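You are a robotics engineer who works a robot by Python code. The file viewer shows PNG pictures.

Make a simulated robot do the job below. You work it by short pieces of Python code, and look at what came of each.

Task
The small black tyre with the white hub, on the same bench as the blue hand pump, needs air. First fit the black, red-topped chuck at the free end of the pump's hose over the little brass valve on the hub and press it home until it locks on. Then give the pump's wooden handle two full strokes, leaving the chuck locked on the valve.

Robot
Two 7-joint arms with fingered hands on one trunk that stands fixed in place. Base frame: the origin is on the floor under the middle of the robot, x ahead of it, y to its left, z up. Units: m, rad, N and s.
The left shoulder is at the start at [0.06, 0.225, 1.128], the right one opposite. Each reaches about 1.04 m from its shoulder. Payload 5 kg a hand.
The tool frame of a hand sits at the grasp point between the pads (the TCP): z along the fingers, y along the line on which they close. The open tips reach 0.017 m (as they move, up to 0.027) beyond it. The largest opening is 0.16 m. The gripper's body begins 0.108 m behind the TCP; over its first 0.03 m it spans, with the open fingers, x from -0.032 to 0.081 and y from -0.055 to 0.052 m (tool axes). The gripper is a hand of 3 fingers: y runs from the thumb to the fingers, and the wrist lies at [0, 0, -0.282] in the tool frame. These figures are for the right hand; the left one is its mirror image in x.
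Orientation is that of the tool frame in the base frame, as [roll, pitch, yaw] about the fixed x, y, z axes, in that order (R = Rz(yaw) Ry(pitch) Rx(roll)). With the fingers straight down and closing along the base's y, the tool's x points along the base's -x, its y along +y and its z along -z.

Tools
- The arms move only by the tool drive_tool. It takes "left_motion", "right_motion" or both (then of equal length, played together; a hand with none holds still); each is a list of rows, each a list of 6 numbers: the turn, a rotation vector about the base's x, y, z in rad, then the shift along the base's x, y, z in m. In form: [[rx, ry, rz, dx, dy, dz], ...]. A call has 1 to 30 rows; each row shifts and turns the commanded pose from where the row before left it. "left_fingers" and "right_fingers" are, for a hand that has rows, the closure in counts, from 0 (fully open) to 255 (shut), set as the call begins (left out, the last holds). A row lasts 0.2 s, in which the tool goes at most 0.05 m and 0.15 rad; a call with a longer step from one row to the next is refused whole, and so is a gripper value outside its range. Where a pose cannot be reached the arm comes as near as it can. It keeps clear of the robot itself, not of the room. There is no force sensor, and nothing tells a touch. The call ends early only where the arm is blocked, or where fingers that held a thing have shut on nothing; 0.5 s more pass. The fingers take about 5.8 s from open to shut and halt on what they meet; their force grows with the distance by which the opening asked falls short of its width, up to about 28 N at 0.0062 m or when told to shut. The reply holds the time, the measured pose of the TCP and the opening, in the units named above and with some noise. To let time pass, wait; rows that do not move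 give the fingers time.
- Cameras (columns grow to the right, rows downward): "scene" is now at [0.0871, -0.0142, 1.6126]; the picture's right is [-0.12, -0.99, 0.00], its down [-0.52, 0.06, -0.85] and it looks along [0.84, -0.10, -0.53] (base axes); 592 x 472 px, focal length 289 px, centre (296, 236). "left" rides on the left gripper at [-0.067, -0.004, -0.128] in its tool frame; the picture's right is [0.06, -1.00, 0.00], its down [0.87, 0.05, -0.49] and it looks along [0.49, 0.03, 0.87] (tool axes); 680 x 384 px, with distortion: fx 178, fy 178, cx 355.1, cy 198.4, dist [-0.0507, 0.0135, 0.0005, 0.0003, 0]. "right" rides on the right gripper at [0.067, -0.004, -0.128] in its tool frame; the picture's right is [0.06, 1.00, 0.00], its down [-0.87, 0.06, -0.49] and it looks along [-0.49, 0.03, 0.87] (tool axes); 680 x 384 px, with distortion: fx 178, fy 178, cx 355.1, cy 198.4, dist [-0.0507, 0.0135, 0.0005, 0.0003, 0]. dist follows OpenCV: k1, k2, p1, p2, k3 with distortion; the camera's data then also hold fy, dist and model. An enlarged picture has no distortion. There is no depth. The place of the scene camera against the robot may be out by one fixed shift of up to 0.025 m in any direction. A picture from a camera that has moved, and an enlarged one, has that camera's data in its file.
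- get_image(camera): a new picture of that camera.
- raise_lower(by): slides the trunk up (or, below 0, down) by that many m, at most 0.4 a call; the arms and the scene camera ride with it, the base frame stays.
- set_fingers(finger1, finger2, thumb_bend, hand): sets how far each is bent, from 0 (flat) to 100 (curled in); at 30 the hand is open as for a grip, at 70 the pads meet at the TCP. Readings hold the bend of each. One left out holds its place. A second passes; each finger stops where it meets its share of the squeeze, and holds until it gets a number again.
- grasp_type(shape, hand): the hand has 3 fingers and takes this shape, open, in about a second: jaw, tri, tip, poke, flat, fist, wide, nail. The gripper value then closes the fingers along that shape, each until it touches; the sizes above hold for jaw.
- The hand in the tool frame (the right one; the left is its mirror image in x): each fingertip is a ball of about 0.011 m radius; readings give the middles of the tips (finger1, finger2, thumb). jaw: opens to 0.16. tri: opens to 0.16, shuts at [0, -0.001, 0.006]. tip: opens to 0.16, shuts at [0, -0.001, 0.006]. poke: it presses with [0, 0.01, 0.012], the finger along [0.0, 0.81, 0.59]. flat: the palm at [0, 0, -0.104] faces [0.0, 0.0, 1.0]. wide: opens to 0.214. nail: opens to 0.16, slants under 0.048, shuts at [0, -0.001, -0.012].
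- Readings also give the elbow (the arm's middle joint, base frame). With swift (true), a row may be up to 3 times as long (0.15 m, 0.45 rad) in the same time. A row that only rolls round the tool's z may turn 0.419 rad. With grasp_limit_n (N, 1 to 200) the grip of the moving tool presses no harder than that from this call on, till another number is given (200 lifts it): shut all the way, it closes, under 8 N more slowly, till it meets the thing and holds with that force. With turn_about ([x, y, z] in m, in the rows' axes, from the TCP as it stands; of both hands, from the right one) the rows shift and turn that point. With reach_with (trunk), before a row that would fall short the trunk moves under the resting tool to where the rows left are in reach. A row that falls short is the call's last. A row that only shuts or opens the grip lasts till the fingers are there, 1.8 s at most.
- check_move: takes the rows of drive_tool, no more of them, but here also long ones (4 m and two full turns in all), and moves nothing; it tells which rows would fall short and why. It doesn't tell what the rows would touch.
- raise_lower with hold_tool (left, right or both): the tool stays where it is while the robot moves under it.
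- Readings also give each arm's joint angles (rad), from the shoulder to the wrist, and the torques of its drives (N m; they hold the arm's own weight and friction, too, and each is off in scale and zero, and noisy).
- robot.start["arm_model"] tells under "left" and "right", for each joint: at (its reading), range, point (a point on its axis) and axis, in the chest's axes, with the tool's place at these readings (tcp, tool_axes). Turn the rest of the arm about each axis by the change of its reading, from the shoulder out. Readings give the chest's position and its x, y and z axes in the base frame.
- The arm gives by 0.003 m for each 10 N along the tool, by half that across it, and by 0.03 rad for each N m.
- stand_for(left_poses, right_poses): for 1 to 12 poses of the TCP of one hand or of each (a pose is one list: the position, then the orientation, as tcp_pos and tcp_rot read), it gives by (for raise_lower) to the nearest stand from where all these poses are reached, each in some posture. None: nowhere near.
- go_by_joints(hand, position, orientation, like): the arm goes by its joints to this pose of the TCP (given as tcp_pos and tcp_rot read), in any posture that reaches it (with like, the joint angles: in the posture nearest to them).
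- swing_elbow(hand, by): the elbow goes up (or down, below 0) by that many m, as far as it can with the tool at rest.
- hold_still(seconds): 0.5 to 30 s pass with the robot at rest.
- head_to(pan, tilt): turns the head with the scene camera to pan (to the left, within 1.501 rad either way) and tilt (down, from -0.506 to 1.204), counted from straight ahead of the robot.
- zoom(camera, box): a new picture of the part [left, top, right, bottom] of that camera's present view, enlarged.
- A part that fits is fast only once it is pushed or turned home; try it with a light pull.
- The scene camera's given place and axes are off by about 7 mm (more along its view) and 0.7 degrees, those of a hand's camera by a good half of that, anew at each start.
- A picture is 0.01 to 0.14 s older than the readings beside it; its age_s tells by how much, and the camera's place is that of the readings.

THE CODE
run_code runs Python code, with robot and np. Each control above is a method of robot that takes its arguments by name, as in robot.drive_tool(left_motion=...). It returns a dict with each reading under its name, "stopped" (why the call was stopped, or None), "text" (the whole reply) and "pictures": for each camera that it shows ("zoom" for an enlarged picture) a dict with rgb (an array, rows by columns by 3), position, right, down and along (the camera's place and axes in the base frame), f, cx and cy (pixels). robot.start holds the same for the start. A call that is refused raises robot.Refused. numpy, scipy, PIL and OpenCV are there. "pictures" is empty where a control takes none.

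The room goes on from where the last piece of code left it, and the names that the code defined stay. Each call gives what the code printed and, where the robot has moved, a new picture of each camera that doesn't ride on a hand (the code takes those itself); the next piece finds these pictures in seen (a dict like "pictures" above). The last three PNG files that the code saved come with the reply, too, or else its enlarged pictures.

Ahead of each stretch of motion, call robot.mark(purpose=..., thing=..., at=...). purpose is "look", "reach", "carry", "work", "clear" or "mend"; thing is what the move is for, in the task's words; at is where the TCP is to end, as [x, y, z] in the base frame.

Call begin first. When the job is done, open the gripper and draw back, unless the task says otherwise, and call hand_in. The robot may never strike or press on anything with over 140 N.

Request:
begin()

```text
The code runs in /workdir/runs/start0.
t: 0.0
left_tcp_pos: [0.4897, 0.2235, 1.37]
left_tcp_rot: [3.141, 0.0, 3.14]
left_opening: 0.1597
left_shape: jaw
left_bend: [30.0, 30.0, 30.0]
left_fingertips: [[-0.0154, 0.0904, 0.0061], [0.0157, 0.0916, 0.0063], [0.0, -0.0919, 0.0046]]
left_joint angles: [-0.627, 0.232, -0.314, 1.147, -1.18, 2.393, 0.913]
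left_joint torques: [-5.44, -9.4, 2.59, -9.0, -0.02, -0.02, 0.04]
left_elbow: [0.1718, 0.2965, 1.5108]
right_tcp_pos: [0.4888, -0.2255, 1.3036]
right_tcp_rot: [3.139, 0.001, 3.141]
right_opening: 0.16
right_shape: jaw
right_bend: [30.0, 30.0, 30.0]
right_fingertips: [[0.0152, 0.0898, 0.0071], [-0.015, 0.0902, 0.0063], [-0.0003, -0.0918, 0.0046]]
right_joint angles: [-0.155, 0.168, 0.232, 1.408, -1.08, 2.1, -1.923]
right_joint torques: [-6.86, -11.65, 4.17, -8.39, -0.02, 0.01, 0.0]
right_elbow: [0.161, -0.3348, 1.5029]
trunk travel left (down, up): [-0.516, 0.074]
chest position: [0.0005, -0.0002, 1.1273]
chest axes: [[1.0, 0.0, -0.0001], [0.0, 1.0, 0.0], [0.0001, 0.0, 1.0]]
head pan, tilt: [-0.12, 0.555]
at 0 s; pictures: scene
```

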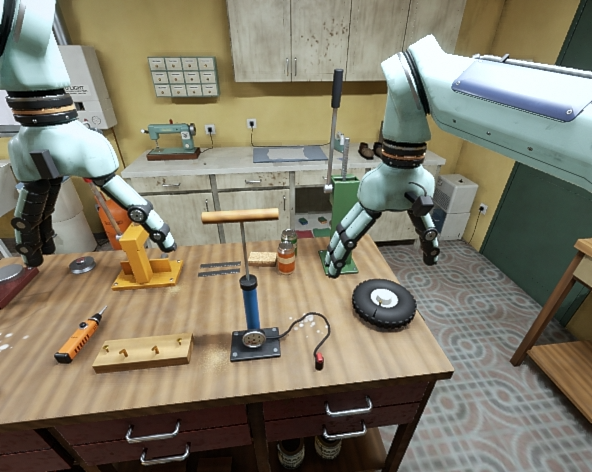

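```python
from PIL import Image
import json
print(robot.start.keys())
for k,v in robot.start.items():
    if k not in ('pictures','text'): print(k, v)
p=robot.start['pictures']['scene']
print({k:v for k,v in p.items() if k!='rgb'})
def save(p,name,s=1):
    im=Image.fromarray(np.asarray(p['rgb']).astype(np.uint8))
    if s!=1: im=im.resize((int(im.width*s),int(im.height*s)),Image.LANCZOS)
    im.save(name)
z1=robot.zoom(camera='scene',box=[340,260,430,340])['pictures']['zoom']; save(z1,'z1.png')
z2=robot.zoom(camera='scene',box=[270,300,360,380])['pictures']['zoom']; save(z2,'z2.png')
z3=robot.zoom(camera='scene',box=[170,190,370,380])['pictures']['zoom']; save(z3,'z3.png')
for z in (z1,z2,z3): print(z['rgb'].shape,{k:v for k,v in z.items() if k!='rgb'})
```

```text
dict_keys(['stopped', 'text', 't', 'left_tcp_pos', 'left_tcp_rot', 'left_opening', 'left_shape', 'left_bend', 'left_fingertips', 'left_joint angles', 'left_joint torques', 'left_elbow', 'right_tcp_pos', 'right_tcp_rot', 'right_opening', 'right_shape', 'right_bend', 'right_fingertips', 'right_joint angles', 'right_joint torques', 'right_elbow', 'trunk travel left (down, up)', 'chest position', 'chest axes', 'head pan, tilt', 'pictures', 'arm_model'])
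stopped None
t 0.0
left_tcp_pos [0.4897, 0.2235, 1.37]
left_tcp_rot [3.141, 0.0, 3.14]
left_opening 0.1597
left_shape jaw
left_bend [30.0, 30.0, 30.0]
left_fingertips [[-0.0154, 0.0904, 0.0061], [0.0157, 0.0916, 0.0063], [0.0, -0.0919, 0.0046]]
left_joint angles [-0.627, 0.232, -0.314, 1.147, -1.18, 2.393, 0.913]
left_joint torques [-5.44, -9.4, 2.59, -9.0, -0.02, -0.02, 0.04]
left_elbow [0.1718, 0.2965, 1.5108]
right_tcp_pos [0.4888, -0.2255, 1.3036]
right_tcp_rot [3.139, 0.001, 3.141]
right_opening 0.16
right_shape jaw
right_bend [30.0, 30.0, 30.0]
right_fingertips [[0.0152, 0.0898, 0.0071], [-0.015, 0.0902, 0.0063], [-0.0003, -0.0918, 0.0046]]
right_joint angles [-0.155, 0.168, 0.232, 1.408, -1.08, 2.1, -1.923]
right_joint torques [-6.86, -11.65, 4.17, -8.39, -0.02, 0.01, 0.0]
right_elbow [0.161, -0.3348, 1.5029]
trunk travel left (down, up) [-0.516, 0.074]
chest position [0.0005, -0.0002, 1.1273]
chest axes [[1.0, 0.0, -0.0001], [0.0, 1.0, 0.0], [0.0001, 0.0, 1.0]]
head pan, tilt [-0.12, 0.555]
arm_model {'left': {'at': [-0.62657, 0.23213, -0.31416, 1.14633, -1.17914, 2.39372, 0.91246], 'range': [[-2.25147, 2.25147], [-1.46608, 2.05949], [-2.56563, 2.56563], [0.03491, 2.56563], [-2.86234, 2.86234], [-2.86234, 2.86234], [-3.00197, 3.00197]], 'point': [[0.0599, 0.1663, -0.1603], [0.0599, 0.2248, 0.0001], [0.0824, 0.2498, 0.1158], [0.171, 0.2944, 0.3818], [0.2673, 0.2809, 0.4514], [0.4895, 0.2248, 0.5234], [0.4895, 0.2248, 0.4534]], 'axis': [[-0.0001, 0.3429, 0.9394], [0.5864, 0.7609, -0.2777], [-0.1863, -0.207, -0.9605], [0.3141, 0.9137, -0.2578], [-0.9251, 0.2334, -0.2997], [-0.5299, 0.685, 0.5001], [-0.0001, 0.0001, 1.0]], 'slides': [False, False, False, False, False, False, False], 'tcp': [0.4896, 0.2248, 0.2417], 'tool_axes': [[-1.0, 0.0, -0.0001], [0.0, 1.0, -0.0001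], [0.0001, -0.0001, -1.0]]}, 'right': {'at': [-0.15621, 0.16668, 0.23213, 1.40778, -1.08036, 2.10033, -1.92318], 'range': [[-2.25147, 2.25147], [-1.46608, 2.05949], [-2.56563, 2.56563], [0.03491, 2.56563], [-2.86234, 2.86234], [-2.86234, 2.86234], [-3.00197, 3.00197]], 'point': [[0.0599, -0.1663, -0.1603], [0.0599, -0.2248, 0.0001], [0.0797, -0.2626, 0.1128], [0.1613, -0.335, 0.3748], [0.2666, -0.3097, 0.4255], [0.4892, -0.2249, 0.4566], [0.4893, -0.2248, 0.3866]], 'axis': [[0.0001, 0.3429, -0.9394], [-0.1556, 0.9279, 0.3387], [0.1639, -0.3139, 0.9352], [-0.3756, 0.8568, 0.3534], [0.9267, 0.3528, 0.1295], [0.2998, 0.8132, -0.4988], [0.0003, 0.0016, -1.0]], 'slides': [False, False, False, False, False, False, False], 'tcp': [0.4893, -0.2245, 0.1749], 'tool_axes': [[-1.0, 0.0009, -0.0003], [0.0009, 1.0, 0.0016], [0.0003, 0.0016, -1.0]]}}
{'position': array([ 0.0871, -0.0142,  1.6126]), 'right': array([-0.1204, -0.9927,  0.    ]), 'down': array([-0.5228,  0.0634, -0.8501]), 'along': array([ 0.8439, -0.1024, -0.5266]), 'f': 289.2, 'cx': 296.0, 'cy': 236.0, 'age_s': 0.04}
(472, 592, 3) {'position': array([ 0.0871, -0.0142,  1.6126]), 'right': array([-0.1204, -0.9927,  0.    ]), 'down': array([-0.5228,  0.0634, -0.8501]), 'along': array([ 0.8439, -0.1024, -0.5266]), 'f': 1706.5, 'cx': -229.1, 'cy': -141.6, 'age_s': 0.04}
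(472, 592, 3) {'position': array([ 0.0871, -0.0142,  1.6126]), 'right': array([-0.1204, -0.9927,  0.    ]), 'down': array([-0.5228,  0.0634, -0.8501]), 'along': array([ 0.8439, -0.1024, -0.5266]), 'f': 1706.5, 'cx': 183.9, 'cy': -377.6, 'age_s': 0.04}
(472, 592, 3) {'position': array([ 0.0871, -0.0142,  1.6126]), 'right': array([-0.1204, -0.9927,  0.    ]), 'down': array([-0.5228,  0.0634, -0.8501]), 'along': array([ 0.8439, -0.1024, -0.5266]), 'f': 718.5, 'cx': 360.6, 'cy': 114.3, 'age_s': 0.04}
at 0 s; pictures: z1.png, z2.png, z3.png
```

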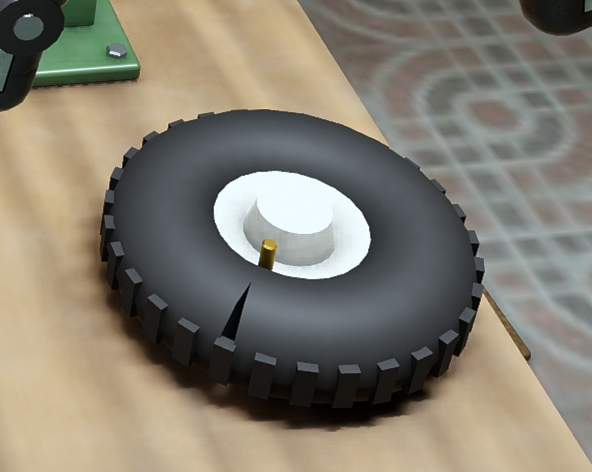

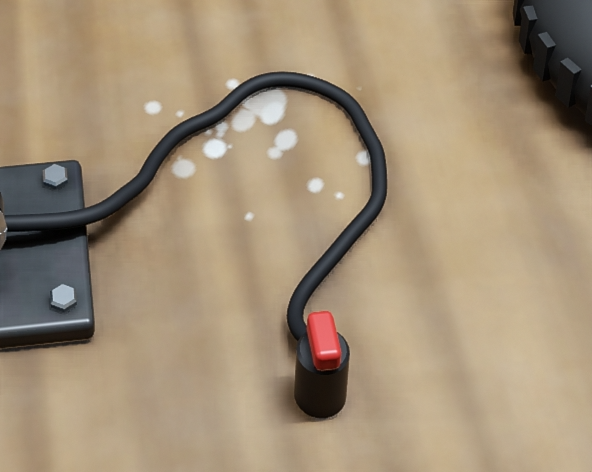

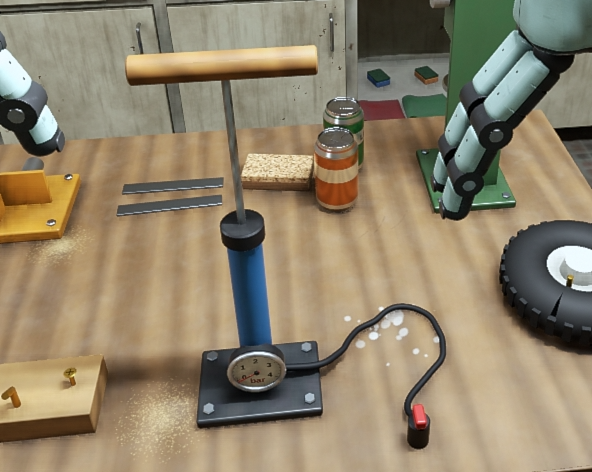

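```python
R0=robot.get_image(camera='right')['pictures']['right']; save(R0,'r0.png',2)
L0=robot.get_image(camera='left')['pictures']['left']; save(L0,'l0.png',2)
for z in (R0,L0): print(z['rgb'].shape,{k:v for k,v in z.items() if k!='rgb'})
```

```text
(384, 680, 3) {'position': array([ 0.4223, -0.228 ,  1.4324]), 'right': array([-0.0619,  0.9981,  0.003 ]), 'down': array([0.8696, 0.0524, 0.4911]), 'along': array([ 0.49  ,  0.033 , -0.8712]), 'f': 178.0, 'cx': 355.1, 'cy': 198.4, 'fy': 178.0, 'dist': array([-0.0507,  0.0135,  0.0005,  0.0003,  0.    ]), 'model': 'radial', 'age_s': 0.044}
(384, 680, 3) {'position': array([0.5568, 0.2197, 1.4972]), 'right': array([-6.200e-02, -9.981e-01, -7.000e-04]), 'down': array([-0.8689,  0.0536,  0.492 ]), 'along': array([-0.4909,  0.0312, -0.8706]), 'f': 178.0, 'cx': 355.1, 'cy': 198.4, 'fy': 178.0, 'dist': array([-0.0507,  0.0135,  0.0005,  0.0003,  0.    ]), 'model': 'radial', 'age_s': 0.047}
at 0 s; pictures: r0.png, l0.png
```

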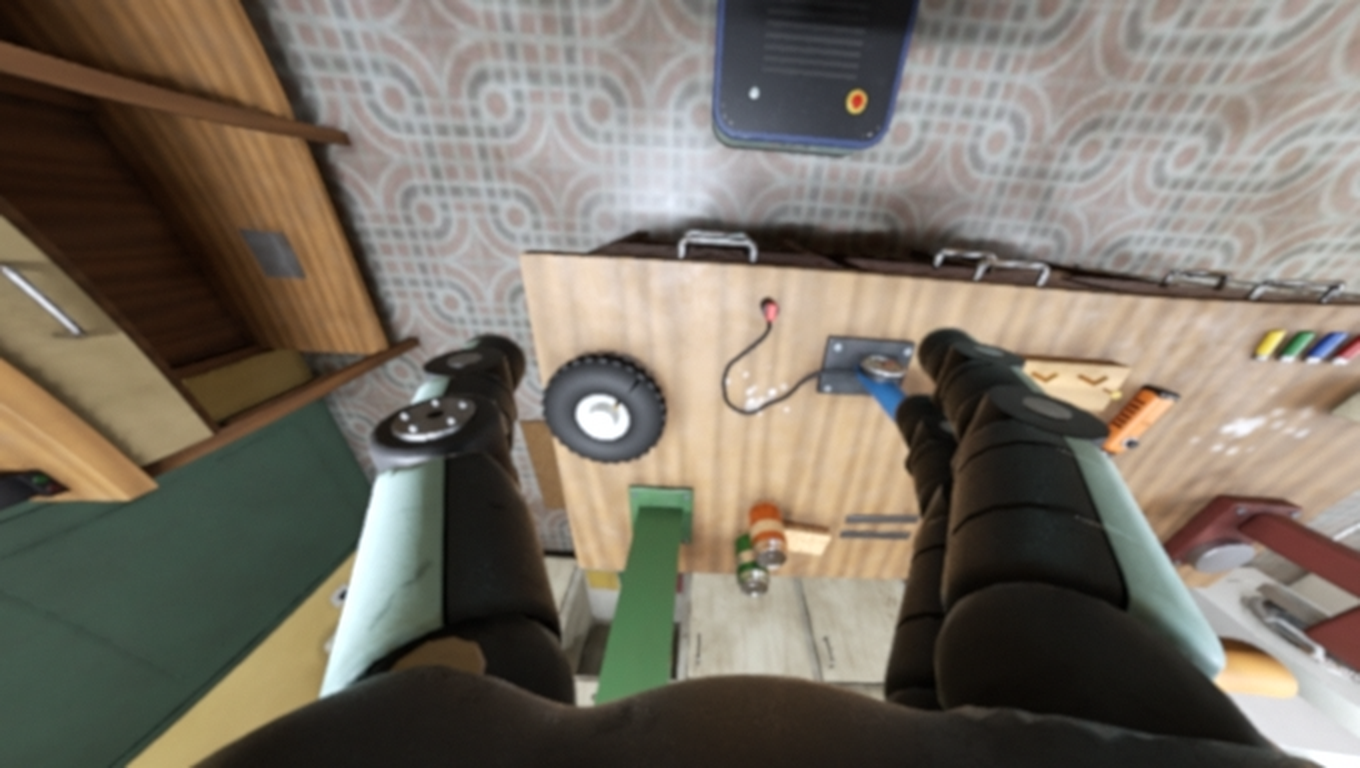

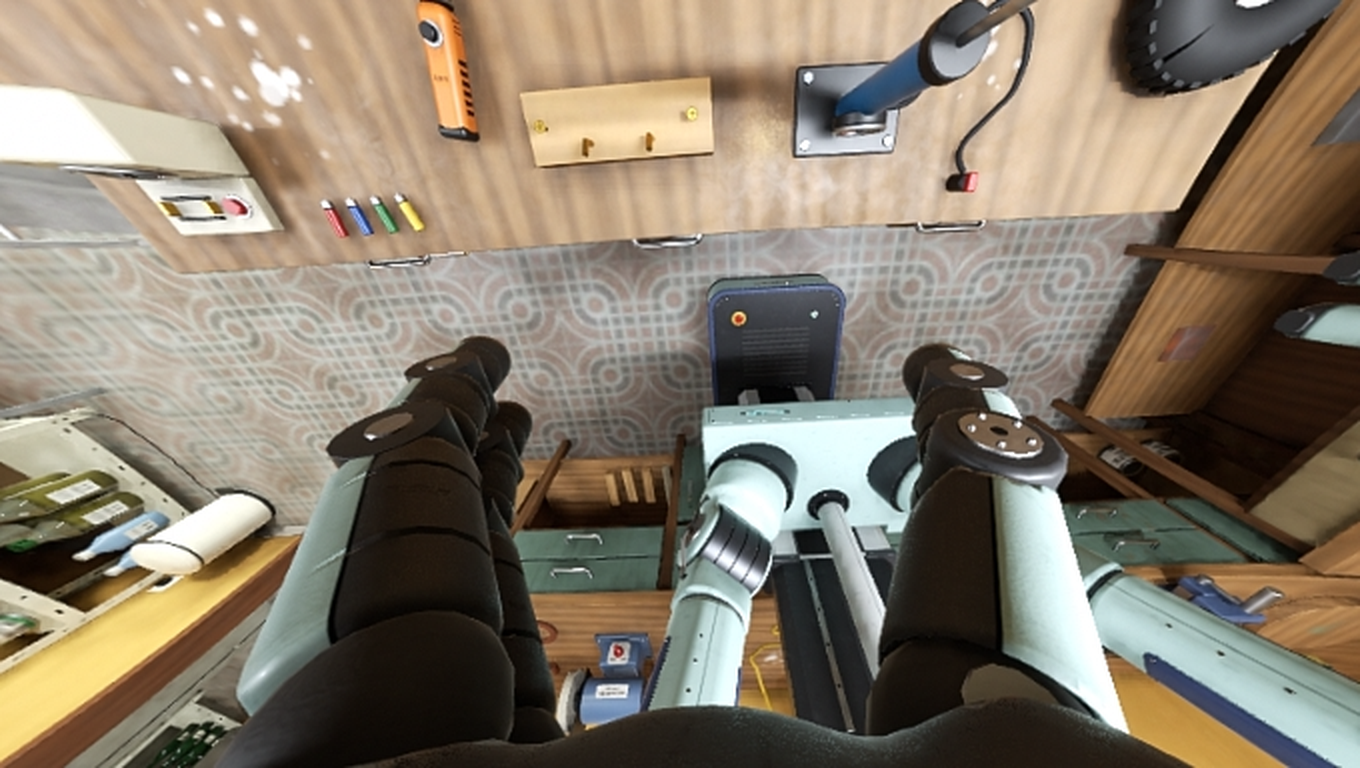

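```python
def zoom(cam,box,name):
    z=robot.zoom(camera=cam,box=box)['pictures']['zoom']; save(z,name); 
    print(name,z['rgb'].shape,{k:v for k,v in z.items() if k!='rgb'})
    return z
rz1=zoom('right',[250,170,364,234],'rz1.png')
rz2=zoom('right',[350,140,464,204],'rz2.png')
lz1=zoom('left',[385,25,525,104],'lz1.png')
```

```text
rz1.png (385, 680, 3) {'position': array([ 0.4223, -0.228 ,  1.4324]), 'right': array([-0.0619,  0.9981,  0.003 ]), 'down': array([0.8696, 0.0524, 0.4911]), 'along': array([ 0.49  ,  0.033 , -0.8712]), 'f': 1043.4, 'cx': 627.9, 'cy': 171.0, 'age_s': 0.044}
rz2.png (385, 680, 3) {'position': array([ 0.4223, -0.228 ,  1.4324]), 'right': array([-0.0619,  0.9981,  0.003 ]), 'down': array([0.8696, 0.0524, 0.4911]), 'along': array([ 0.49  ,  0.033 , -0.8712]), 'f': 1038.7, 'cx': 30.0, 'cy': 350.3, 'age_s': 0.044}
lz1.png (385, 680, 3) {'position': array([0.5568, 0.2197, 1.4972]), 'right': array([-6.200e-02, -9.981e-01, -7.000e-04]), 'down': array([-0.8689,  0.0536,  0.492 ]), 'along': array([-0.4909,  0.0312, -0.8706]), 'f': 793.4, 'cx': -125.1, 'cy': 812.5, 'age_s': 0.047}
at 0 s; pictures: rz1.png, rz2.png, lz1.png
```

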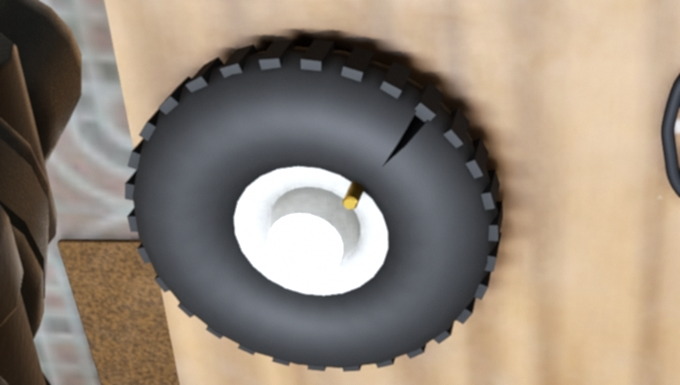

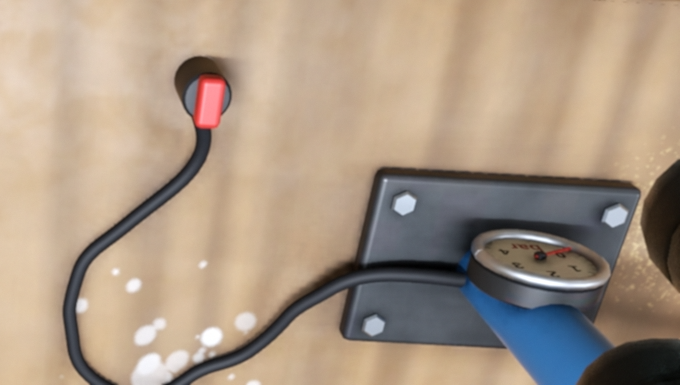

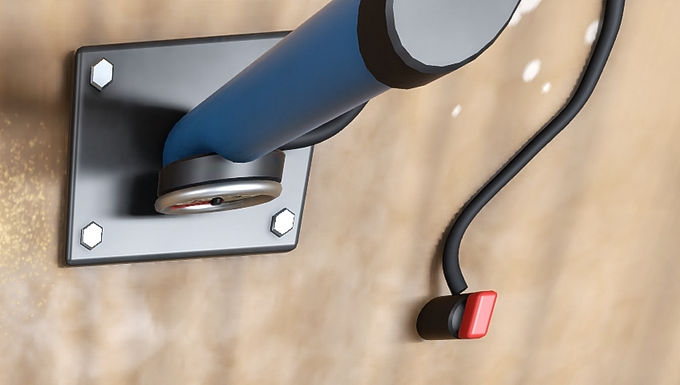

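```python
import cv2
def ray(p,u,v):
    if 'dist' in p and p.get('dist') is not None:
        K=np.array([[p['f'],0,p['cx']],[0,p.get('fy',p['f']),p['cy']],[0,0,1]])
        x,y=cv2.undistortPoints(np.array([[[u,v]]],float),K,np.array(p['dist'],float))[0,0]
    else:
        x=(u-p['cx'])/p['f'];y=(v-p['cy'])/p['f']
    d=np.array(p['along'])+x*np.array(p['right'])+y*np.array(p['down'])
    return np.array(p['position'],float),d/np.linalg.norm(d)
def tri(*obs):
    A=np.zeros((3,3));b=np.zeros(3);rs=[ray(*o) for o in obs]
    for o,d in rs:
        M=np.eye(3)-np.outer(d,d);A+=M;b+=M@o
    X=np.linalg.solve(A,b)
    return X.round(4),[round(float(np.linalg.norm(np.cross(X-o,d))),4) for o,d in rs]
def onz(p,u,v,z):
    o,d=ray(p,u,v);return (o+d*(z-o[2])/d[2]).round(4)
def proj(p,X):
    q=np.array(X)-p['position'];x=q@p['right']/(q@p['along']);y=q@p['down']/(q@p['along'])
    if 'dist' in p:
        k1,k2,p1,p2,k3=p['dist'];r2=x*x+y*y;s=1+k1*r2+k2*r2*r2
        x,y=x*s+2*p1*x*y+p2*(r2+2*x*x),y*s+p1*(r2+2*y*y)+2*p2*x*y
    return np.array([p['cx']+p['f']*x,p['cy']+p['f']*y])
print('bolt near right',tri((z2,63,295),(rz2,404,203),(lz1,284,221)), tri((rz2,404,203),(lz1,284,221)))
print('bolt near left',tri((z3,208.5,408),(rz2,615,215),(lz1,92,234)),tri((rz2,615,215),(lz1,92,234)))
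print('bolt far right',tri((z2,55,173),(rz2,373,325)))
print('bolt far left',tri((z3,212,355),(lz1,102,72)))
print('red',tri((z2,323,335),(rz2,210,102),(lz1,482,314)),tri((rz2,210,102),(lz1,482,314)))
print('valve',tri((z1,269.5,244),(rz1,349.5,203)))
print('hub',tri((z1,295,208),(rz1,305,243)))
z4=zoom('scene',[190,195,290,275],'z4.png')
z5=zoom('scene',[210,295,300,367],'z5.png')
lz2=zoom('left',[440,70,520,115],'lz2.png')
```

```text
bolt near right (array([ 0.6109, -0.0206,  0.9203]), [0.0036, 0.0025, 0.0052]) (array([ 0.6114, -0.0209,  0.9252]), [0.0032, 0.0032])
bolt near left (array([0.6109, 0.0914, 0.9206]), [0.0039, 0.0032, 0.0058]) (array([0.6115, 0.0904, 0.926 ]), [0.0038, 0.0038])
bolt far right (array([ 0.6814, -0.0193,  0.9195]), [0.0018, 0.0018])
bolt far left (array([0.6871, 0.0897, 0.9142]), [0.0039, 0.0039])
red (array([ 0.5569, -0.1344,  0.9455]), [0.0034, 0.0019, 0.0048]) (array([ 0.5576, -0.1343,  0.95  ]), [0.0029, 0.0029])
valve (array([ 0.7156, -0.3568,  0.9596]), [0.0013, 0.0013])
hub (array([ 0.7475, -0.3849,  0.9523]), [0.0012, 0.0012])
z4.png (472, 592, 3) {'position': array([ 0.0871, -0.0142,  1.6126]), 'right': array([-0.1204, -0.9927,  0.    ]), 'down': array([-0.5228,  0.0634, -0.8501]), 'along': array([ 0.8439, -0.1024, -0.5266]), 'f': 1706.5, 'cx': 626.4, 'cy': 241.9, 'age_s': 0.04}
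z5.png (472, 592, 3) {'position': array([ 0.0871, -0.0142,  1.6126]), 'right': array([-0.1204, -0.9927,  0.    ]), 'down': array([-0.5228,  0.0634, -0.8501]), 'along': array([ 0.8439, -0.1024, -0.5266]), 'f': 1896.1, 'cx': 564.8, 'cy': -386.8, 'age_s': 0.04}
lz2.png (385, 680, 3) {'position': array([0.5568, 0.2197, 1.4972]), 'right': array([-6.200e-02, -9.981e-01, -7.000e-04]), 'down': array([-0.8689,  0.0536,  0.492 ]), 'along': array([-0.4909,  0.0312, -0.8706]), 'f': 1383.4, 'cx': -668.6, 'cy': 1047.0, 'age_s': 0.047}
at 0 s; pictures: z4.png, z5.png, lz2.png
```

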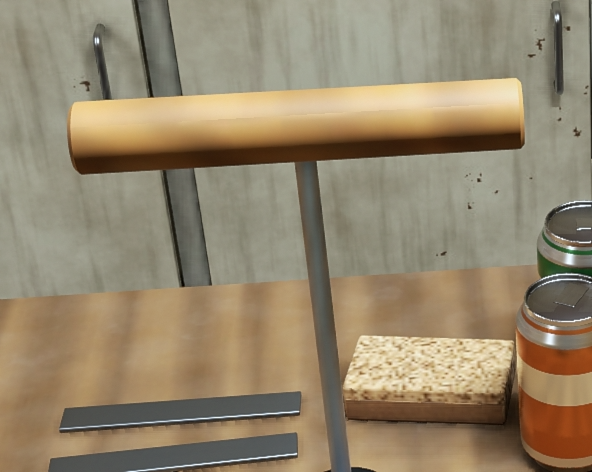

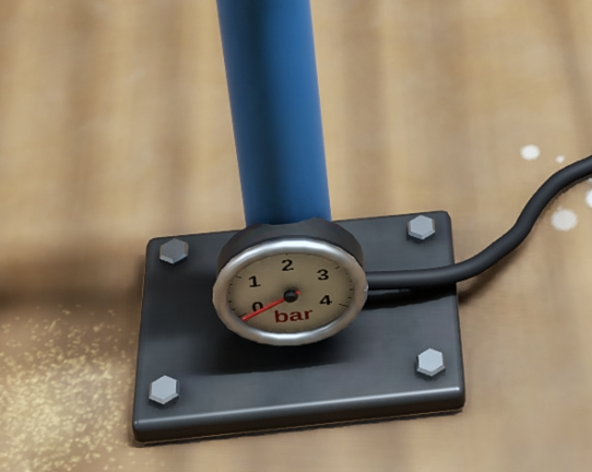

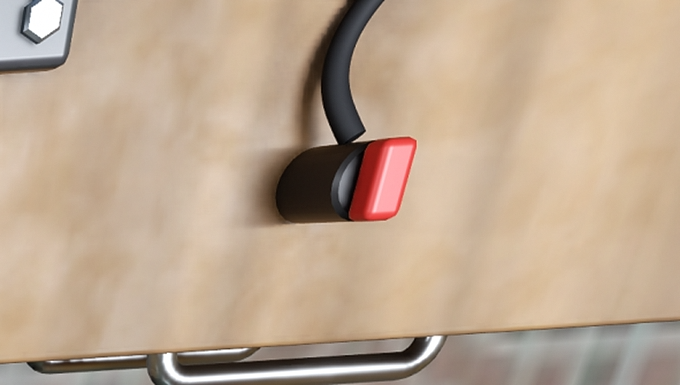

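```python
def onx(p,u,v,x):
    o,d=ray(p,u,v);return (o+d*(x-o[0])/d[0]).round(4)
for x in (0.64,0.65,0.66):
    print(x,'handle L',onx(z4,72,138,x),'R',onx(z4,523,114,x),'top',onx(z4,302,90,x),'bot',onx(z4,306,161,x),'rod base',onx(z3,241,221,x),'cap',onx(z3,242,222,x))
# stains on bench
print('stain',tri((z2,249,216),(rz2,203,264),(lz1,456,110)))
print('stain',tri((z2,315,185),(rz2,133,285),(lz1,532,70)))
print('stain',tri((z2,339,195),(rz2,116,271),(lz1,547,87)))
print('stain',tri((z2,339,195),(rz2,116,271)))
for z in (0.9,0.905):
    print(onz(z2,320,399,z),onz(z2,295,399,z),onz(z2,346,399,z),onz(rz2,199,79,z),onz(lz2,305,186,z))
print('chuck top',tri((z2,324,352),(rz2,208,96),(lz2,362,182)))
print('valve w',onz(z1,261,244,.96),onz(z1,278,244,.96))
print('tyre', [onz(z1,*q,.93) for q in [(100,215),(485,280),(280,110),(320,385)]])
z6=zoom('scene',[362,280,402,312],'z6.png')
z7=zoom('scene',[300,342,340,374],'z7.png')
lz3=zoom('left',[440,0,540,56],'lz3.png')
```

```text
0.64 handle L [0.64   0.1165 1.3256] R [ 0.64   -0.0434  1.3252] top [0.64   0.0346 1.3396] bot [0.64   0.036  1.3109] rod base [0.64   0.0366 1.1535] cap [0.64   0.0358 1.1522]
0.65 handle L [0.65   0.1189 1.3204] R [ 0.65   -0.0439  1.32  ] top [0.65   0.0355 1.3347] bot [0.65   0.0369 1.3055] rod base [0.65   0.0375 1.1452] cap [0.65   0.0367 1.1439]
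0.66 handle L [0.66   0.1212 1.3152] R [ 0.66   -0.0444  1.3148] top [0.66   0.0364 1.3297] bot [0.66   0.0378 1.3   ] rod base [0.66   0.0384 1.1369] cap [0.66   0.0376 1.1355]
stain (array([ 0.6594, -0.1169,  0.9024]), [0.0035, 0.0022, 0.0044])
stain (array([ 0.6746, -0.1542,  0.9024]), [0.0036, 0.0018, 0.0043])
stain (array([ 0.6664, -0.1649,  0.9028]), [0.0035, 0.002, 0.0043])
stain (array([ 0.6665, -0.1637,  0.8993]), [0.0017, 0.0017])
[ 0.5523 -0.1333  0.9   ] [ 0.5537 -0.122   0.9   ] [ 0.5509 -0.1451  0.9   ] [ 0.557  -0.1312  0.9   ] [ 0.56   -0.1377  0.9   ]
[ 0.5491 -0.1325  0.905 ] [ 0.5504 -0.1212  0.905 ] [ 0.5477 -0.1442  0.905 ] [ 0.5558 -0.1321  0.905 ] [ 0.5599 -0.1347  0.905 ]
chuck top (array([ 0.5568, -0.1341,  0.9333]), [0.0031, 0.0024, 0.0039])
valve w [ 0.7147 -0.3531  0.96  ] [ 0.7136 -0.362   0.96  ]
tyre [array([ 0.7767, -0.2862,  0.93  ]), array([ 0.7027, -0.4795,  0.93  ]), array([ 0.8524, -0.4217,  0.93  ]), array([ 0.6442, -0.3622,  0.93  ])]
z6.png (472, 592, 3) {'position': array([ 0.0871, -0.0142,  1.6126]), 'right': array([-0.1204, -0.9927,  0.    ]), 'down': array([-0.5228,  0.0634, -0.8501]), 'along': array([ 0.8439, -0.1024, -0.5266]), 'f': 4266.2, 'cx': -972.5, 'cy': -649.0, 'age_s': 0.04}
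z7.png (472, 592, 3) {'position': array([ 0.0871, -0.0142,  1.6126]), 'right': array([-0.1204, -0.9927,  0.    ]), 'down': array([-0.5228,  0.0634, -0.8501]), 'along': array([ 0.8439, -0.1024, -0.5266]), 'f': 4266.2, 'cx': -58.0, 'cy': -1563.5, 'age_s': 0.04}
lz3.png (385, 680, 3) {'position': array([0.5568, 0.2197, 1.4972]), 'right': array([-6.200e-02, -9.981e-01, -7.000e-04]), 'down': array([-0.8689,  0.0536,  0.492 ]), 'along': array([-0.4909,  0.0312, -0.8706]), 'f': 1126.9, 'cx': -553.2, 'cy': 1320.9, 'age_s': 0.047}
at 0 s; pictures: z6.png, z7.png, lz3.png
```

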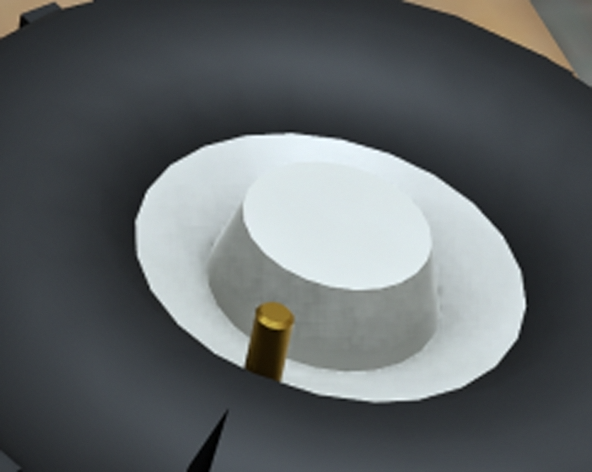

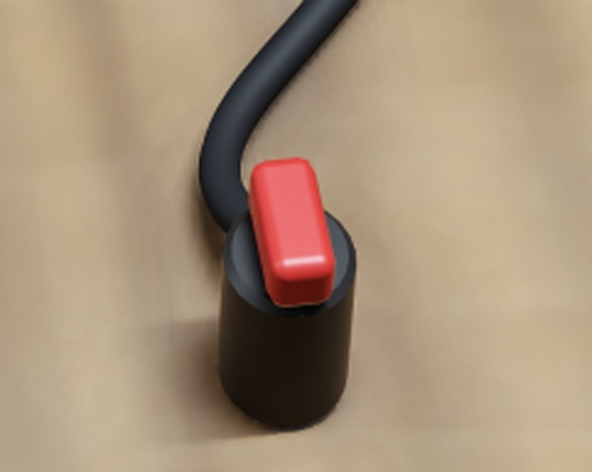

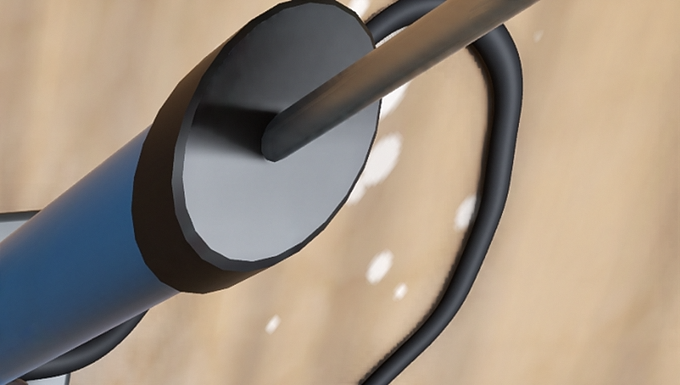

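```python
from scipy.spatial.transform import Rotation as Rot
V=np.array([0.7156,-0.3568,0.9596])
for p in (z1,z6,rz1): print(proj(p,V),proj(p,V-[0,0,.02]))
pts=[(0,222,.925),(60,218,.92),(100,211,.915),(140,183,.908),(175,137,.905),(215,113,.905),(250,86,.905),(290,79,.905),(335,92,.905),(365,130,.905),(379,175,.905),(372,210,.905),(335,252,.905),(303,292,.908),(295,320,.912),(303,338,.918)]
P=np.array([onz(z2,*q) for q in pts]);print(P,np.linalg.norm(np.diff(P,axis=0),axis=1).sum())
print('hose end',tri((lz2,351,137),(z7,240,222)))
print('rod base',tri((z3,241,221),(lz3,277,137)))
print('lever near top',tri((z7,302,262),(rz2,212,80),(lz2,387,215)),'far top',tri((z7,281,162),(rz2,208,126),(lz2,403,142)))
def Rm(rpy): return Rot.from_euler('xyz',rpy)
for yaw in (0.8,1.2,1.57):
    r=robot.check_move(right_motion=[[0,0,0,0.068,0.092,-0.28],[0,0,0,0,0,-0.09],[0,0,0,0,0,0.08],[0,0,yaw,0.159,-0.223,0.02],[0,0,0,0,0,-0.055]])
    print(yaw,r['text'])
```

```text
[267.13259787 242.76117533] [261.45104261 269.90161936]
[268.06695519 311.89167665] [253.86323352 379.7419915 ]
[347.58413653 201.49089151] [356.06105426 182.53930473]
[[ 0.648   0.0082  0.925 ]
 [ 0.6509 -0.0211  0.92  ]
 [ 0.6568 -0.0412  0.915 ]
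 [ 0.6775 -0.0632  0.908 ]
 [ 0.7079 -0.0848  0.905 ]
 [ 0.7217 -0.1081  0.905 ]
 [ 0.7383 -0.1297  0.905 ]
 [ 0.7407 -0.1523  0.905 ]
 [ 0.7285 -0.175   0.905 ]
 [ 0.7004 -0.1857  0.905 ]
 [ 0.6702 -0.1866  0.905 ]
 [ 0.649  -0.1783  0.905 ]
 [ 0.6264 -0.1548  0.905 ]
 [ 0.6035 -0.1345  0.908 ]
 [ 0.5859 -0.1273  0.912 ]
 [ 0.5718 -0.1283  0.918 ]] 0.4038310337729636
hose end (array([ 0.5715, -0.1308,  0.9244]), [0.0041, 0.0041])
rod base (array([0.648 , 0.0342, 1.1509]), [0.0043, 0.0043])
lever near top (array([ 0.5461, -0.135 ,  0.9479]), [0.0034, 0.0017, 0.0049]) far top (array([ 0.5673, -0.1343,  0.9476]), [0.0036, 0.0019, 0.0045])
0.8 every row is in reach
right fingertips at the last pose, as now bent (base frame): [[0.641, -0.303, 0.971], [0.662, -0.282, 0.971], [0.782, -0.42, 0.973]]
1.2 right hand would fall short: row 4, 5 (row 4: joint 7 at its end (1 is at the shoulder); short by 0.01 m and 0.052 rad; another posture of the arm reaches the last pose; with reach_with the robot looks for a place from which the rows are in reach)
right fingertips at the last pose, as now bent (base frame): [[0.627, -0.337, 0.971], [0.638, -0.309, 0.971], [0.802, -0.389, 0.973]]
1.57 right hand would fall short: row 4, 5 (row 4: joint 7 at its end (1 is at the shoulder); short by 0.049 m and 0.279 rad; another posture of the arm reaches the last pose; with reach_with the robot looks for a place from which the rows are in reach)
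right fingertips at the last pose, as now bent (base frame): [[0.626, -0.37, 0.971], [0.626, -0.34, 0.971], [0.808, -0.356, 0.973]]
at 0 s; pictures: scene
```

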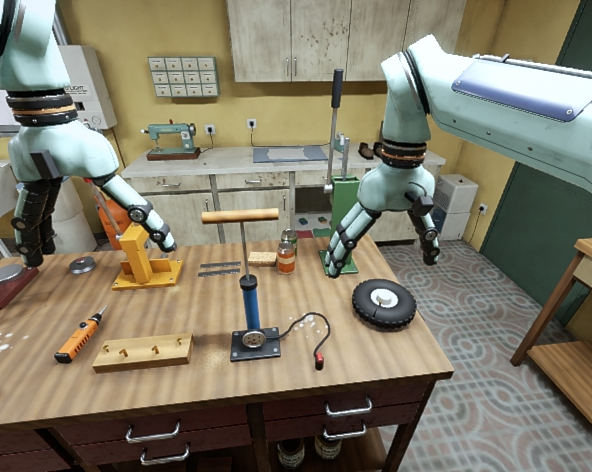

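```python
def ease(n):
    t=np.linspace(0,1,n+1); return (1-np.cos(np.pi*t))/2
def line(d,rv=(0,0,0),n=10):
    s=np.diff(ease(n)); return [list(np.array(rv,float)*k)+list(np.array(d,float)*k) for k in s]
def bez(ctrl,n,rv=(0,0,0)):
    from math import comb
    C=np.array(ctrl,float);m=len(C)-1;s=ease(n)
    Pp=np.array([sum(comb(m,i)*t**i*(1-t)**(m-i)*C[i] for i in range(m+1)) for t in s])
    return [list(np.array(rv,float)*k)+list(d) for k,d in zip(np.diff(s),np.diff(Pp,axis=0))]
def show(r,h='right'):
    print('t',r['t'],'stopped',r['stopped'])
    for k in ('tcp_pos','tcp_rot','opening','bend','fingertips','joint angles','joint torques'): print(' ',k,r.get(h+'_'+k))
    print('  chest',r.get('chest position'))
cur=np.array([0.4893,-0.2248,1.3028]); tgt=np.array([0.557,-0.132,1.0])
rows=bez([cur,[0.54,-0.17,1.22],tgt+[0,0,0.1],tgt],16)
print(robot.check_move(right_motion=rows)['text'])
robot.mark(purpose='reach',thing='black, red-topped chuck',at=[0.557,-0.132,0.931])
r=robot.drive_tool(right_motion=rows,right_fingers=155); show(r)
g=robot.get_image(camera='right'); print(g.keys()); R1=g['pictures']['right']; save(R1,'r1.png',2)
u,v=proj(R1,[0.557,-0.134,0.925]);print(u,v)
rz3=zoom('right',[int(u-57),int(v-32),int(u+57),int(v+32)],'rz3.png')
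```

```text
every row is in reach
right fingertips at the last pose, as now bent (base frame): [[0.542, -0.042, 0.994], [0.572, -0.042, 0.994], [0.557, -0.224, 0.995]]
t 3.6 stopped None
  tcp_pos [0.5586, -0.1308, 0.9995]
  tcp_rot [3.139, 0.001, -3.141]
  opening 0.0627
  bend [54.0, 54.0, 54.0]
  fingertips [[0.0142, 0.0418, 0.0056], [-0.0153, 0.0418, 0.0067], [0.0006, -0.0443, 0.0053]]
  joint angles [-0.105, 0.534, 0.223, 1.81, -0.857, 1.166, -1.243]
  joint torques [-9.98, -17.4, 4.73, -7.36, 0.02, -0.12, 0.02]
  chest [0.0005, -0.0002, 1.1273]
dict_keys(['stopped', 'text', 'taken', 'pictures'])
352.15102230145976 161.06636015627143
rz3.png (385, 680, 3) {'position': array([ 0.493 , -0.1346,  1.1281]), 'right': array([-0.0603,  0.9982,  0.001 ]), 'down': array([0.8702, 0.0521, 0.4901]), 'along': array([ 0.4892,  0.0305, -0.8717]), 'f': 1047.4, 'cx': 358.7, 'cy': 415.4, 'age_s': 0.027}
at 4 s; pictures: scene, r1.png, rz3.png
```

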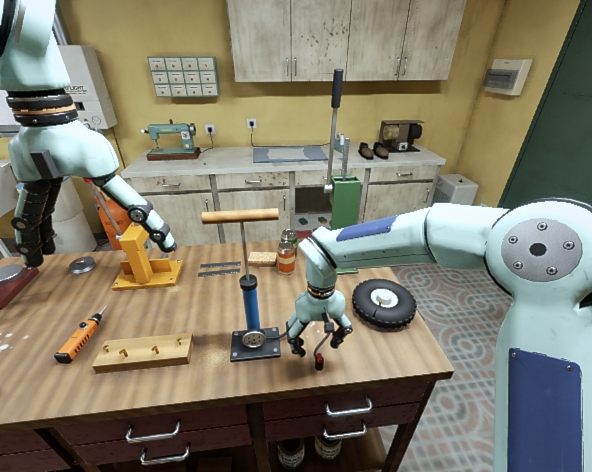

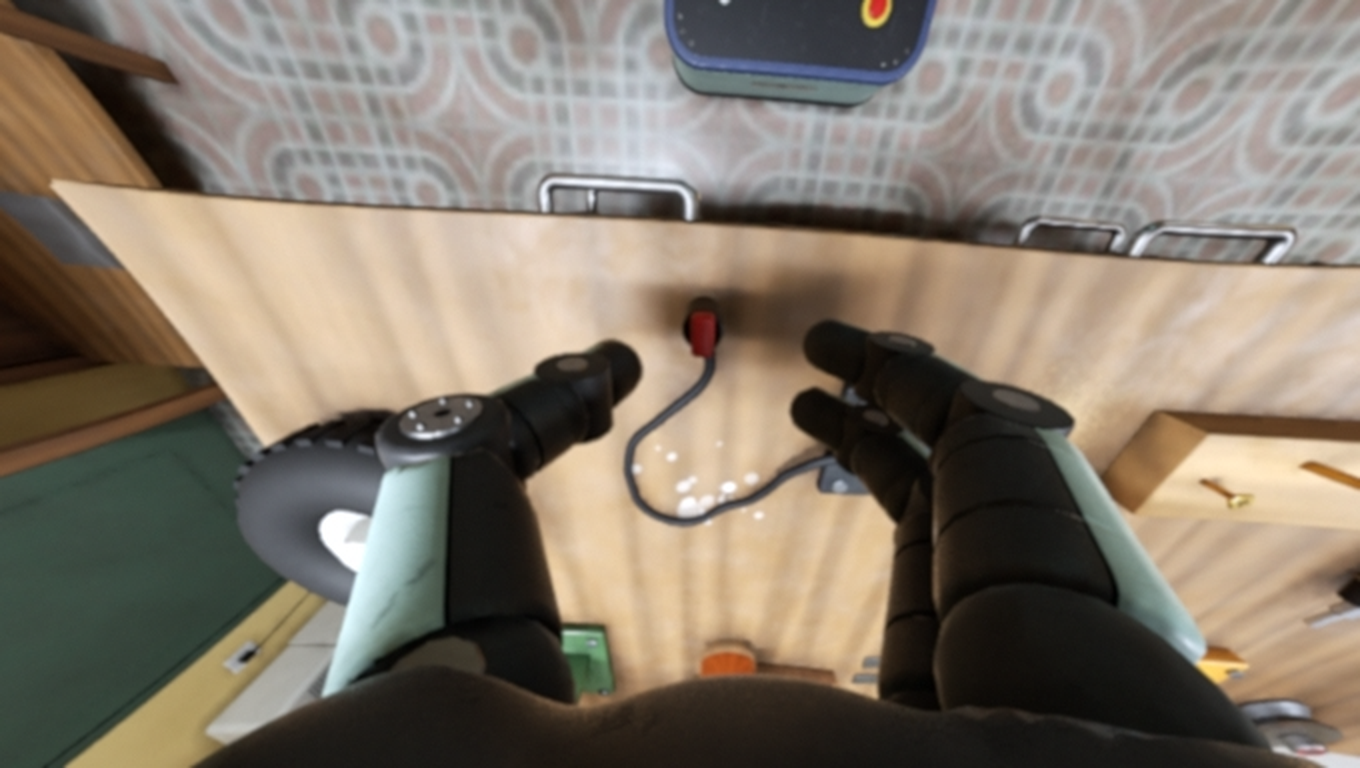

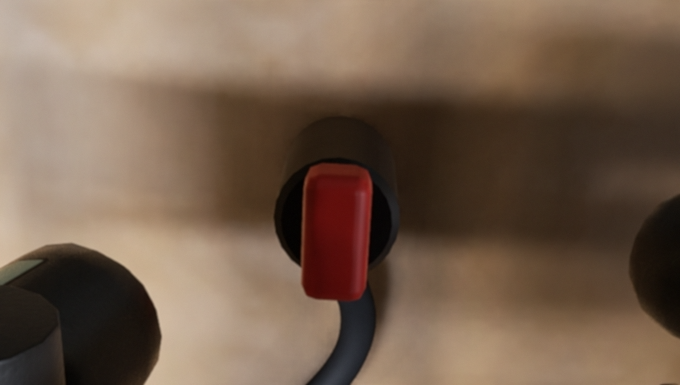

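```python
def gam(p,name,g=0.55,s=1,pts=(),polys=()):
    a=(255*(np.asarray(p['rgb'])/255.)**g).astype(np.uint8)
    a=cv2.resize(a,None,fx=s,fy=s,interpolation=cv2.INTER_CUBIC)
    for X in pts:
        u,v=proj(p,X)*s; cv2.drawMarker(a,(int(round(u)),int(round(v))),(0,255,0),cv2.MARKER_CROSS,8,1)
    for Q in polys:
        q=np.array([proj(p,X)*s for X in Q]); cv2.polylines(a,[np.round(q*16).astype(np.int32)],True,(0,255,255),1,cv2.LINE_AA,4)
    Image.fromarray(a).save(name)
def circ(c,r,n=(0,0,1)):
    n=np.array(n,float);n/=np.linalg.norm(n);a=np.cross(n,[1,0.01,0]);a/=np.linalg.norm(a);b=np.cross(n,a)
    return [np.array(c)+r*(np.cos(t)*a+np.sin(t)*b) for t in np.linspace(0,2*np.pi,48,endpoint=False)]
def ball(p,c,r): return circ(c,r,np.array(c)-p['position'])
def tips(r,h='right'):
    return np.array(r[h+'_tcp_pos'])+Rm(r[h+'_tcp_rot']).apply(r[h+'_fingertips'])
rz4=zoom('right',[280,140,460,265],'rz4.png')
gam(rz4,'rz4.png',s=2,polys=[ball(rz4,c,.011) for c in tips(r)]+[circ([.557,-.134,.9],.012),circ([.557,-.134,.934],.012)],pts=[[0.6594,-0.1169,0.9024],[0.6746,-0.1542,0.9024],[0.6664,-0.1649,0.9028]])
gam(rz3,'rz3.png',s=2)
print('lever near',tri((rz3,339,172),(rz2,212,80),(lz2,387,215),(z7,302,262)))
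print('top',tri((rz3,337,216),(rz2,208,96),(lz2,362,182),(z2,324,352)),tri((rz3,337,216),(lz2,362,182)))
print(onz(rz3,275,216,.933),onz(rz3,400,216,.933),onz(rz3,337,116,.9))
zs=zoom('scene',[275,305,365,377],'zs.png')
gam(zs,'zs.png',s=2,polys=[ball(zs,c,.011) for c in tips(r)])
```

```text
rz4.png (385, 680, 3) {'position': array([ 0.493 , -0.1346,  1.1281]), 'right': array([-0.0603,  0.9982,  0.001 ]), 'down': array([0.8702, 0.0521, 0.4901]), 'along': array([ 0.4892,  0.0305, -0.8717]), 'f': 536.1, 'cx': 293.2, 'cy': 179.8, 'age_s': 0.027}
lever near (array([ 0.546 , -0.1349,  0.948 ]), [0.0004, 0.0015, 0.005, 0.0033])
top (array([ 0.5573, -0.1342,  0.9333]), [0.0013, 0.0026, 0.0035, 0.0035]) (array([ 0.5589, -0.1351,  0.9354]), [0.0011, 0.0011])
[ 0.5594 -0.1466  0.933 ] [ 0.5579 -0.1225  0.933 ] [ 0.5475 -0.1357  0.9   ]
zs.png (472, 592, 3) {'position': array([ 0.0872, -0.0142,  1.6126]), 'right': array([-0.1204, -0.9927,  0.    ]), 'down': array([-0.5228,  0.0634, -0.8501]), 'along': array([ 0.8439, -0.1024, -0.5267]), 'f': 1896.1, 'cx': 138.7, 'cy': -452.3, 'age_s': 0.022}
at 4 s; pictures: rz4.png, rz3.png, zs.png
```

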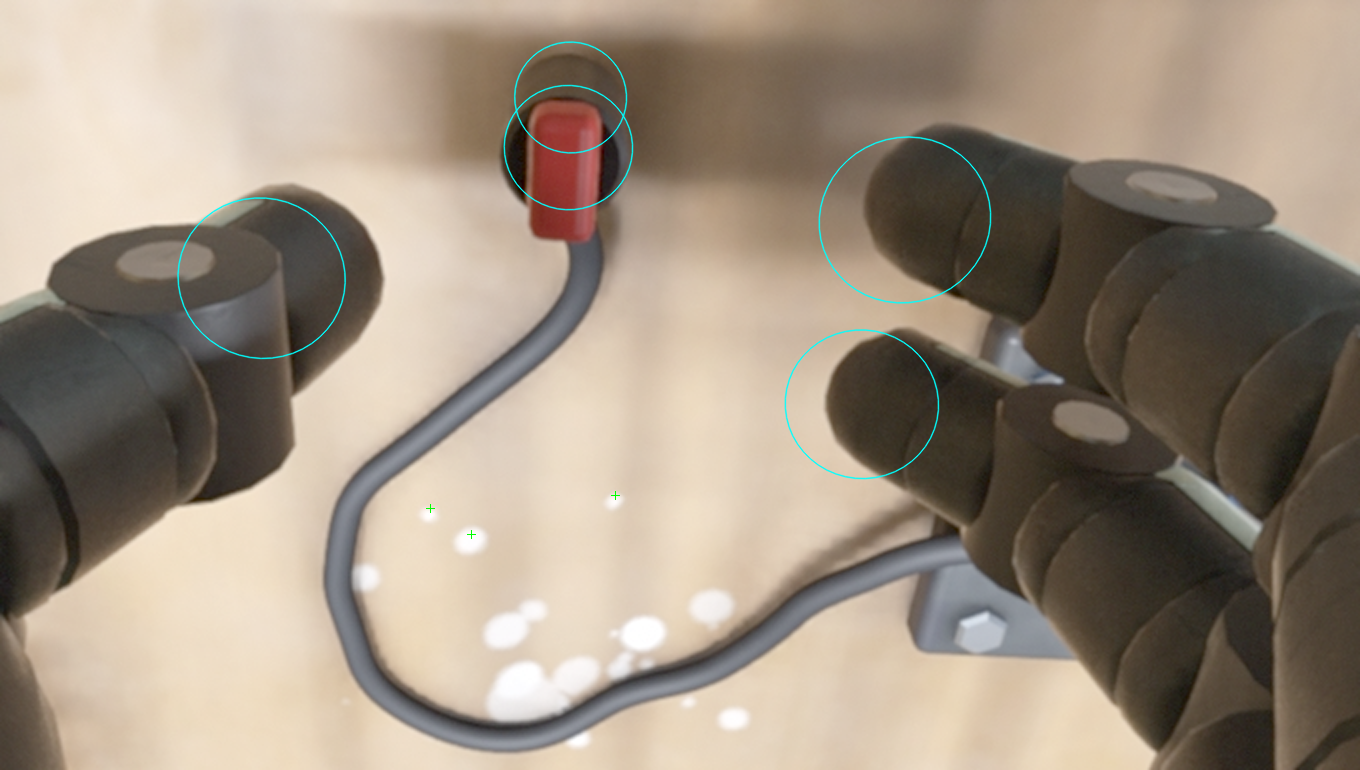

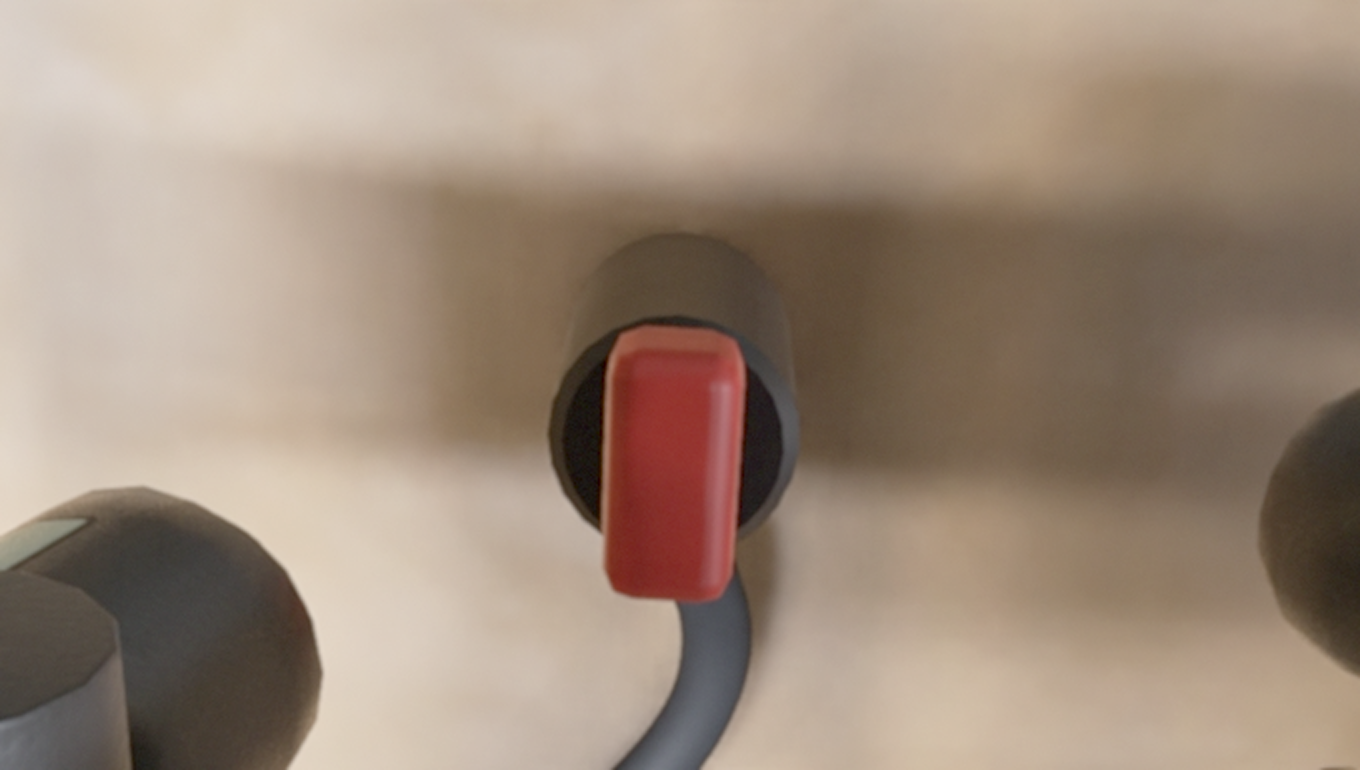

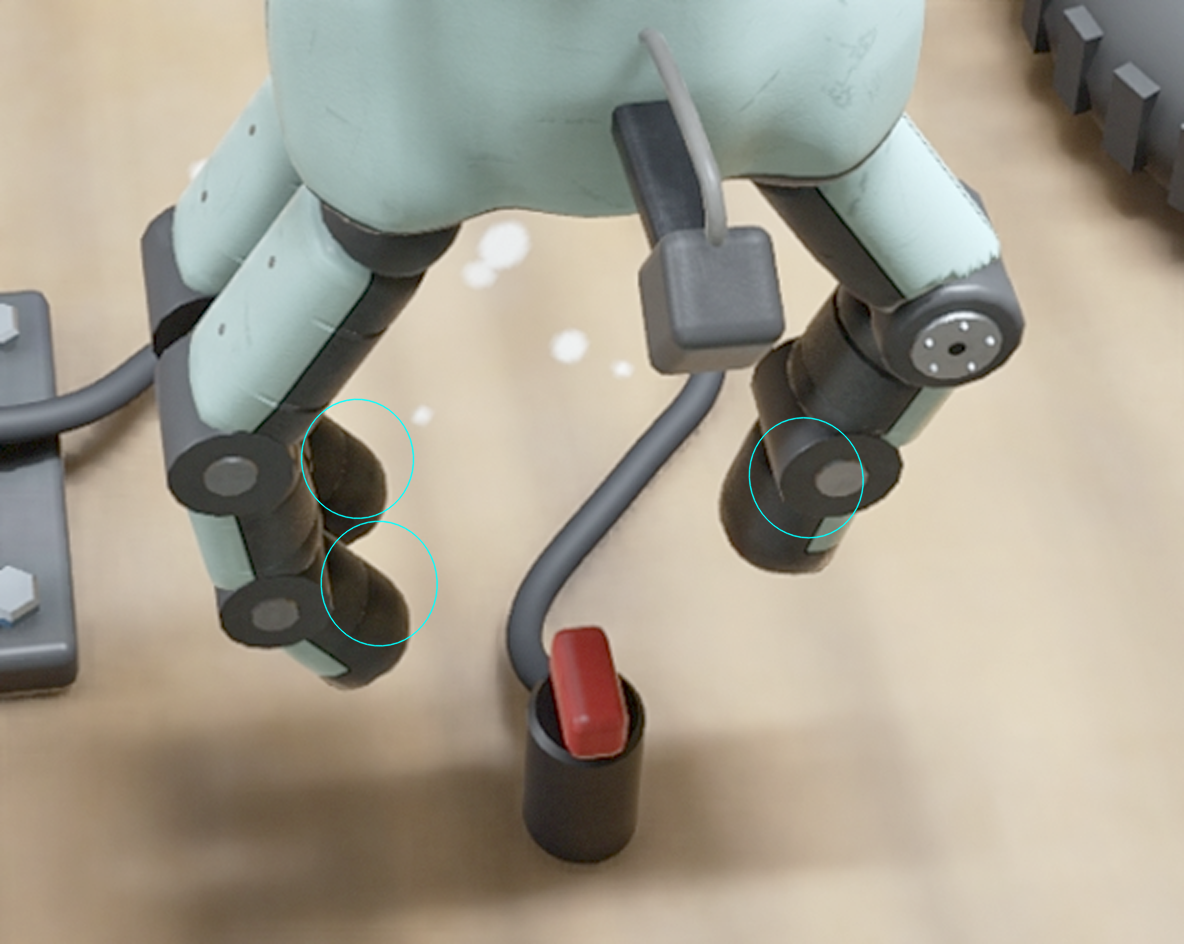

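```python
r1=r
lz4=zoom('left',[190,140,530,260],'lz4.png')
gam(lz4,'lz4.png',s=2,polys=[ball(lz4,c,.011) for c in tips(r,'left')])
zs2=zoom('scene',[0,180,190,290],'zs2.png')
gam(zs2,'zs2.png',s=2,polys=[ball(zs2,c,.011) for c in tips(r,'left')])
for p in (lz4,zs2): print([proj(p,c)*2 for c in tips(r,'left')])
for p in (rz4,zs): print([proj(p,c)*2 for c in tips(r)])
show(r,'left')
```

```text
lz4.png (385, 680, 3) {'position': array([0.5569, 0.2197, 1.497 ]), 'right': array([-6.200e-02, -9.981e-01, -7.000e-04]), 'down': array([-0.8689,  0.0536,  0.492 ]), 'along': array([-0.491 ,  0.0311, -0.8706]), 'f': 341.8, 'cx': 330.0, 'cy': 189.4, 'age_s': 0.03}
zs2.png (472, 592, 3) {'position': array([ 0.0872, -0.0142,  1.6126]), 'right': array([-0.1204, -0.9927,  0.    ]), 'down': array([-0.5228,  0.0634, -0.8501]), 'along': array([ 0.8439, -0.1024, -0.5267]), 'f': 901.2, 'cx': 922.3, 'cy': 239.1, 'age_s': 0.022}
[array([229.68059212, 304.08941126]), array([274.34108283, 426.94602568]), array([1094.80134665,  325.9657603 ])]
[array([339.68811602, 532.63350309]), array([257.12358782, 606.15581713]), array([1079.36131046,  514.10367213])]
[array([902.55471163, 220.27199067]), array([860.07985788, 403.56078626]), array([262.92851938, 278.13197652])]
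[array([378.64305442, 582.77413573]), array([356.99340674, 458.03855893]), array([805.65408512, 476.99776095])]
t 3.6 stopped None
  tcp_pos [0.4899, 0.2235, 1.3699]
  tcp_rot [3.141, 0.0, 3.14]
  opening 0.1597
  bend [30.0, 30.0, 30.0]
  fingertips [[-0.0154, 0.0904, 0.0061], [0.0157, 0.0916, 0.0063], [0.0, -0.0919, 0.0046]]
  joint angles [-0.627, 0.232, -0.314, 1.147, -1.178, 2.393, 0.913]
  joint torques [-5.46, -9.3, 2.54, -8.96, -0.03, -0.03, 0.03]
  chest [0.0005, -0.0002, 1.1273]
at 4 s; pictures: lz4.png, zs2.png
```

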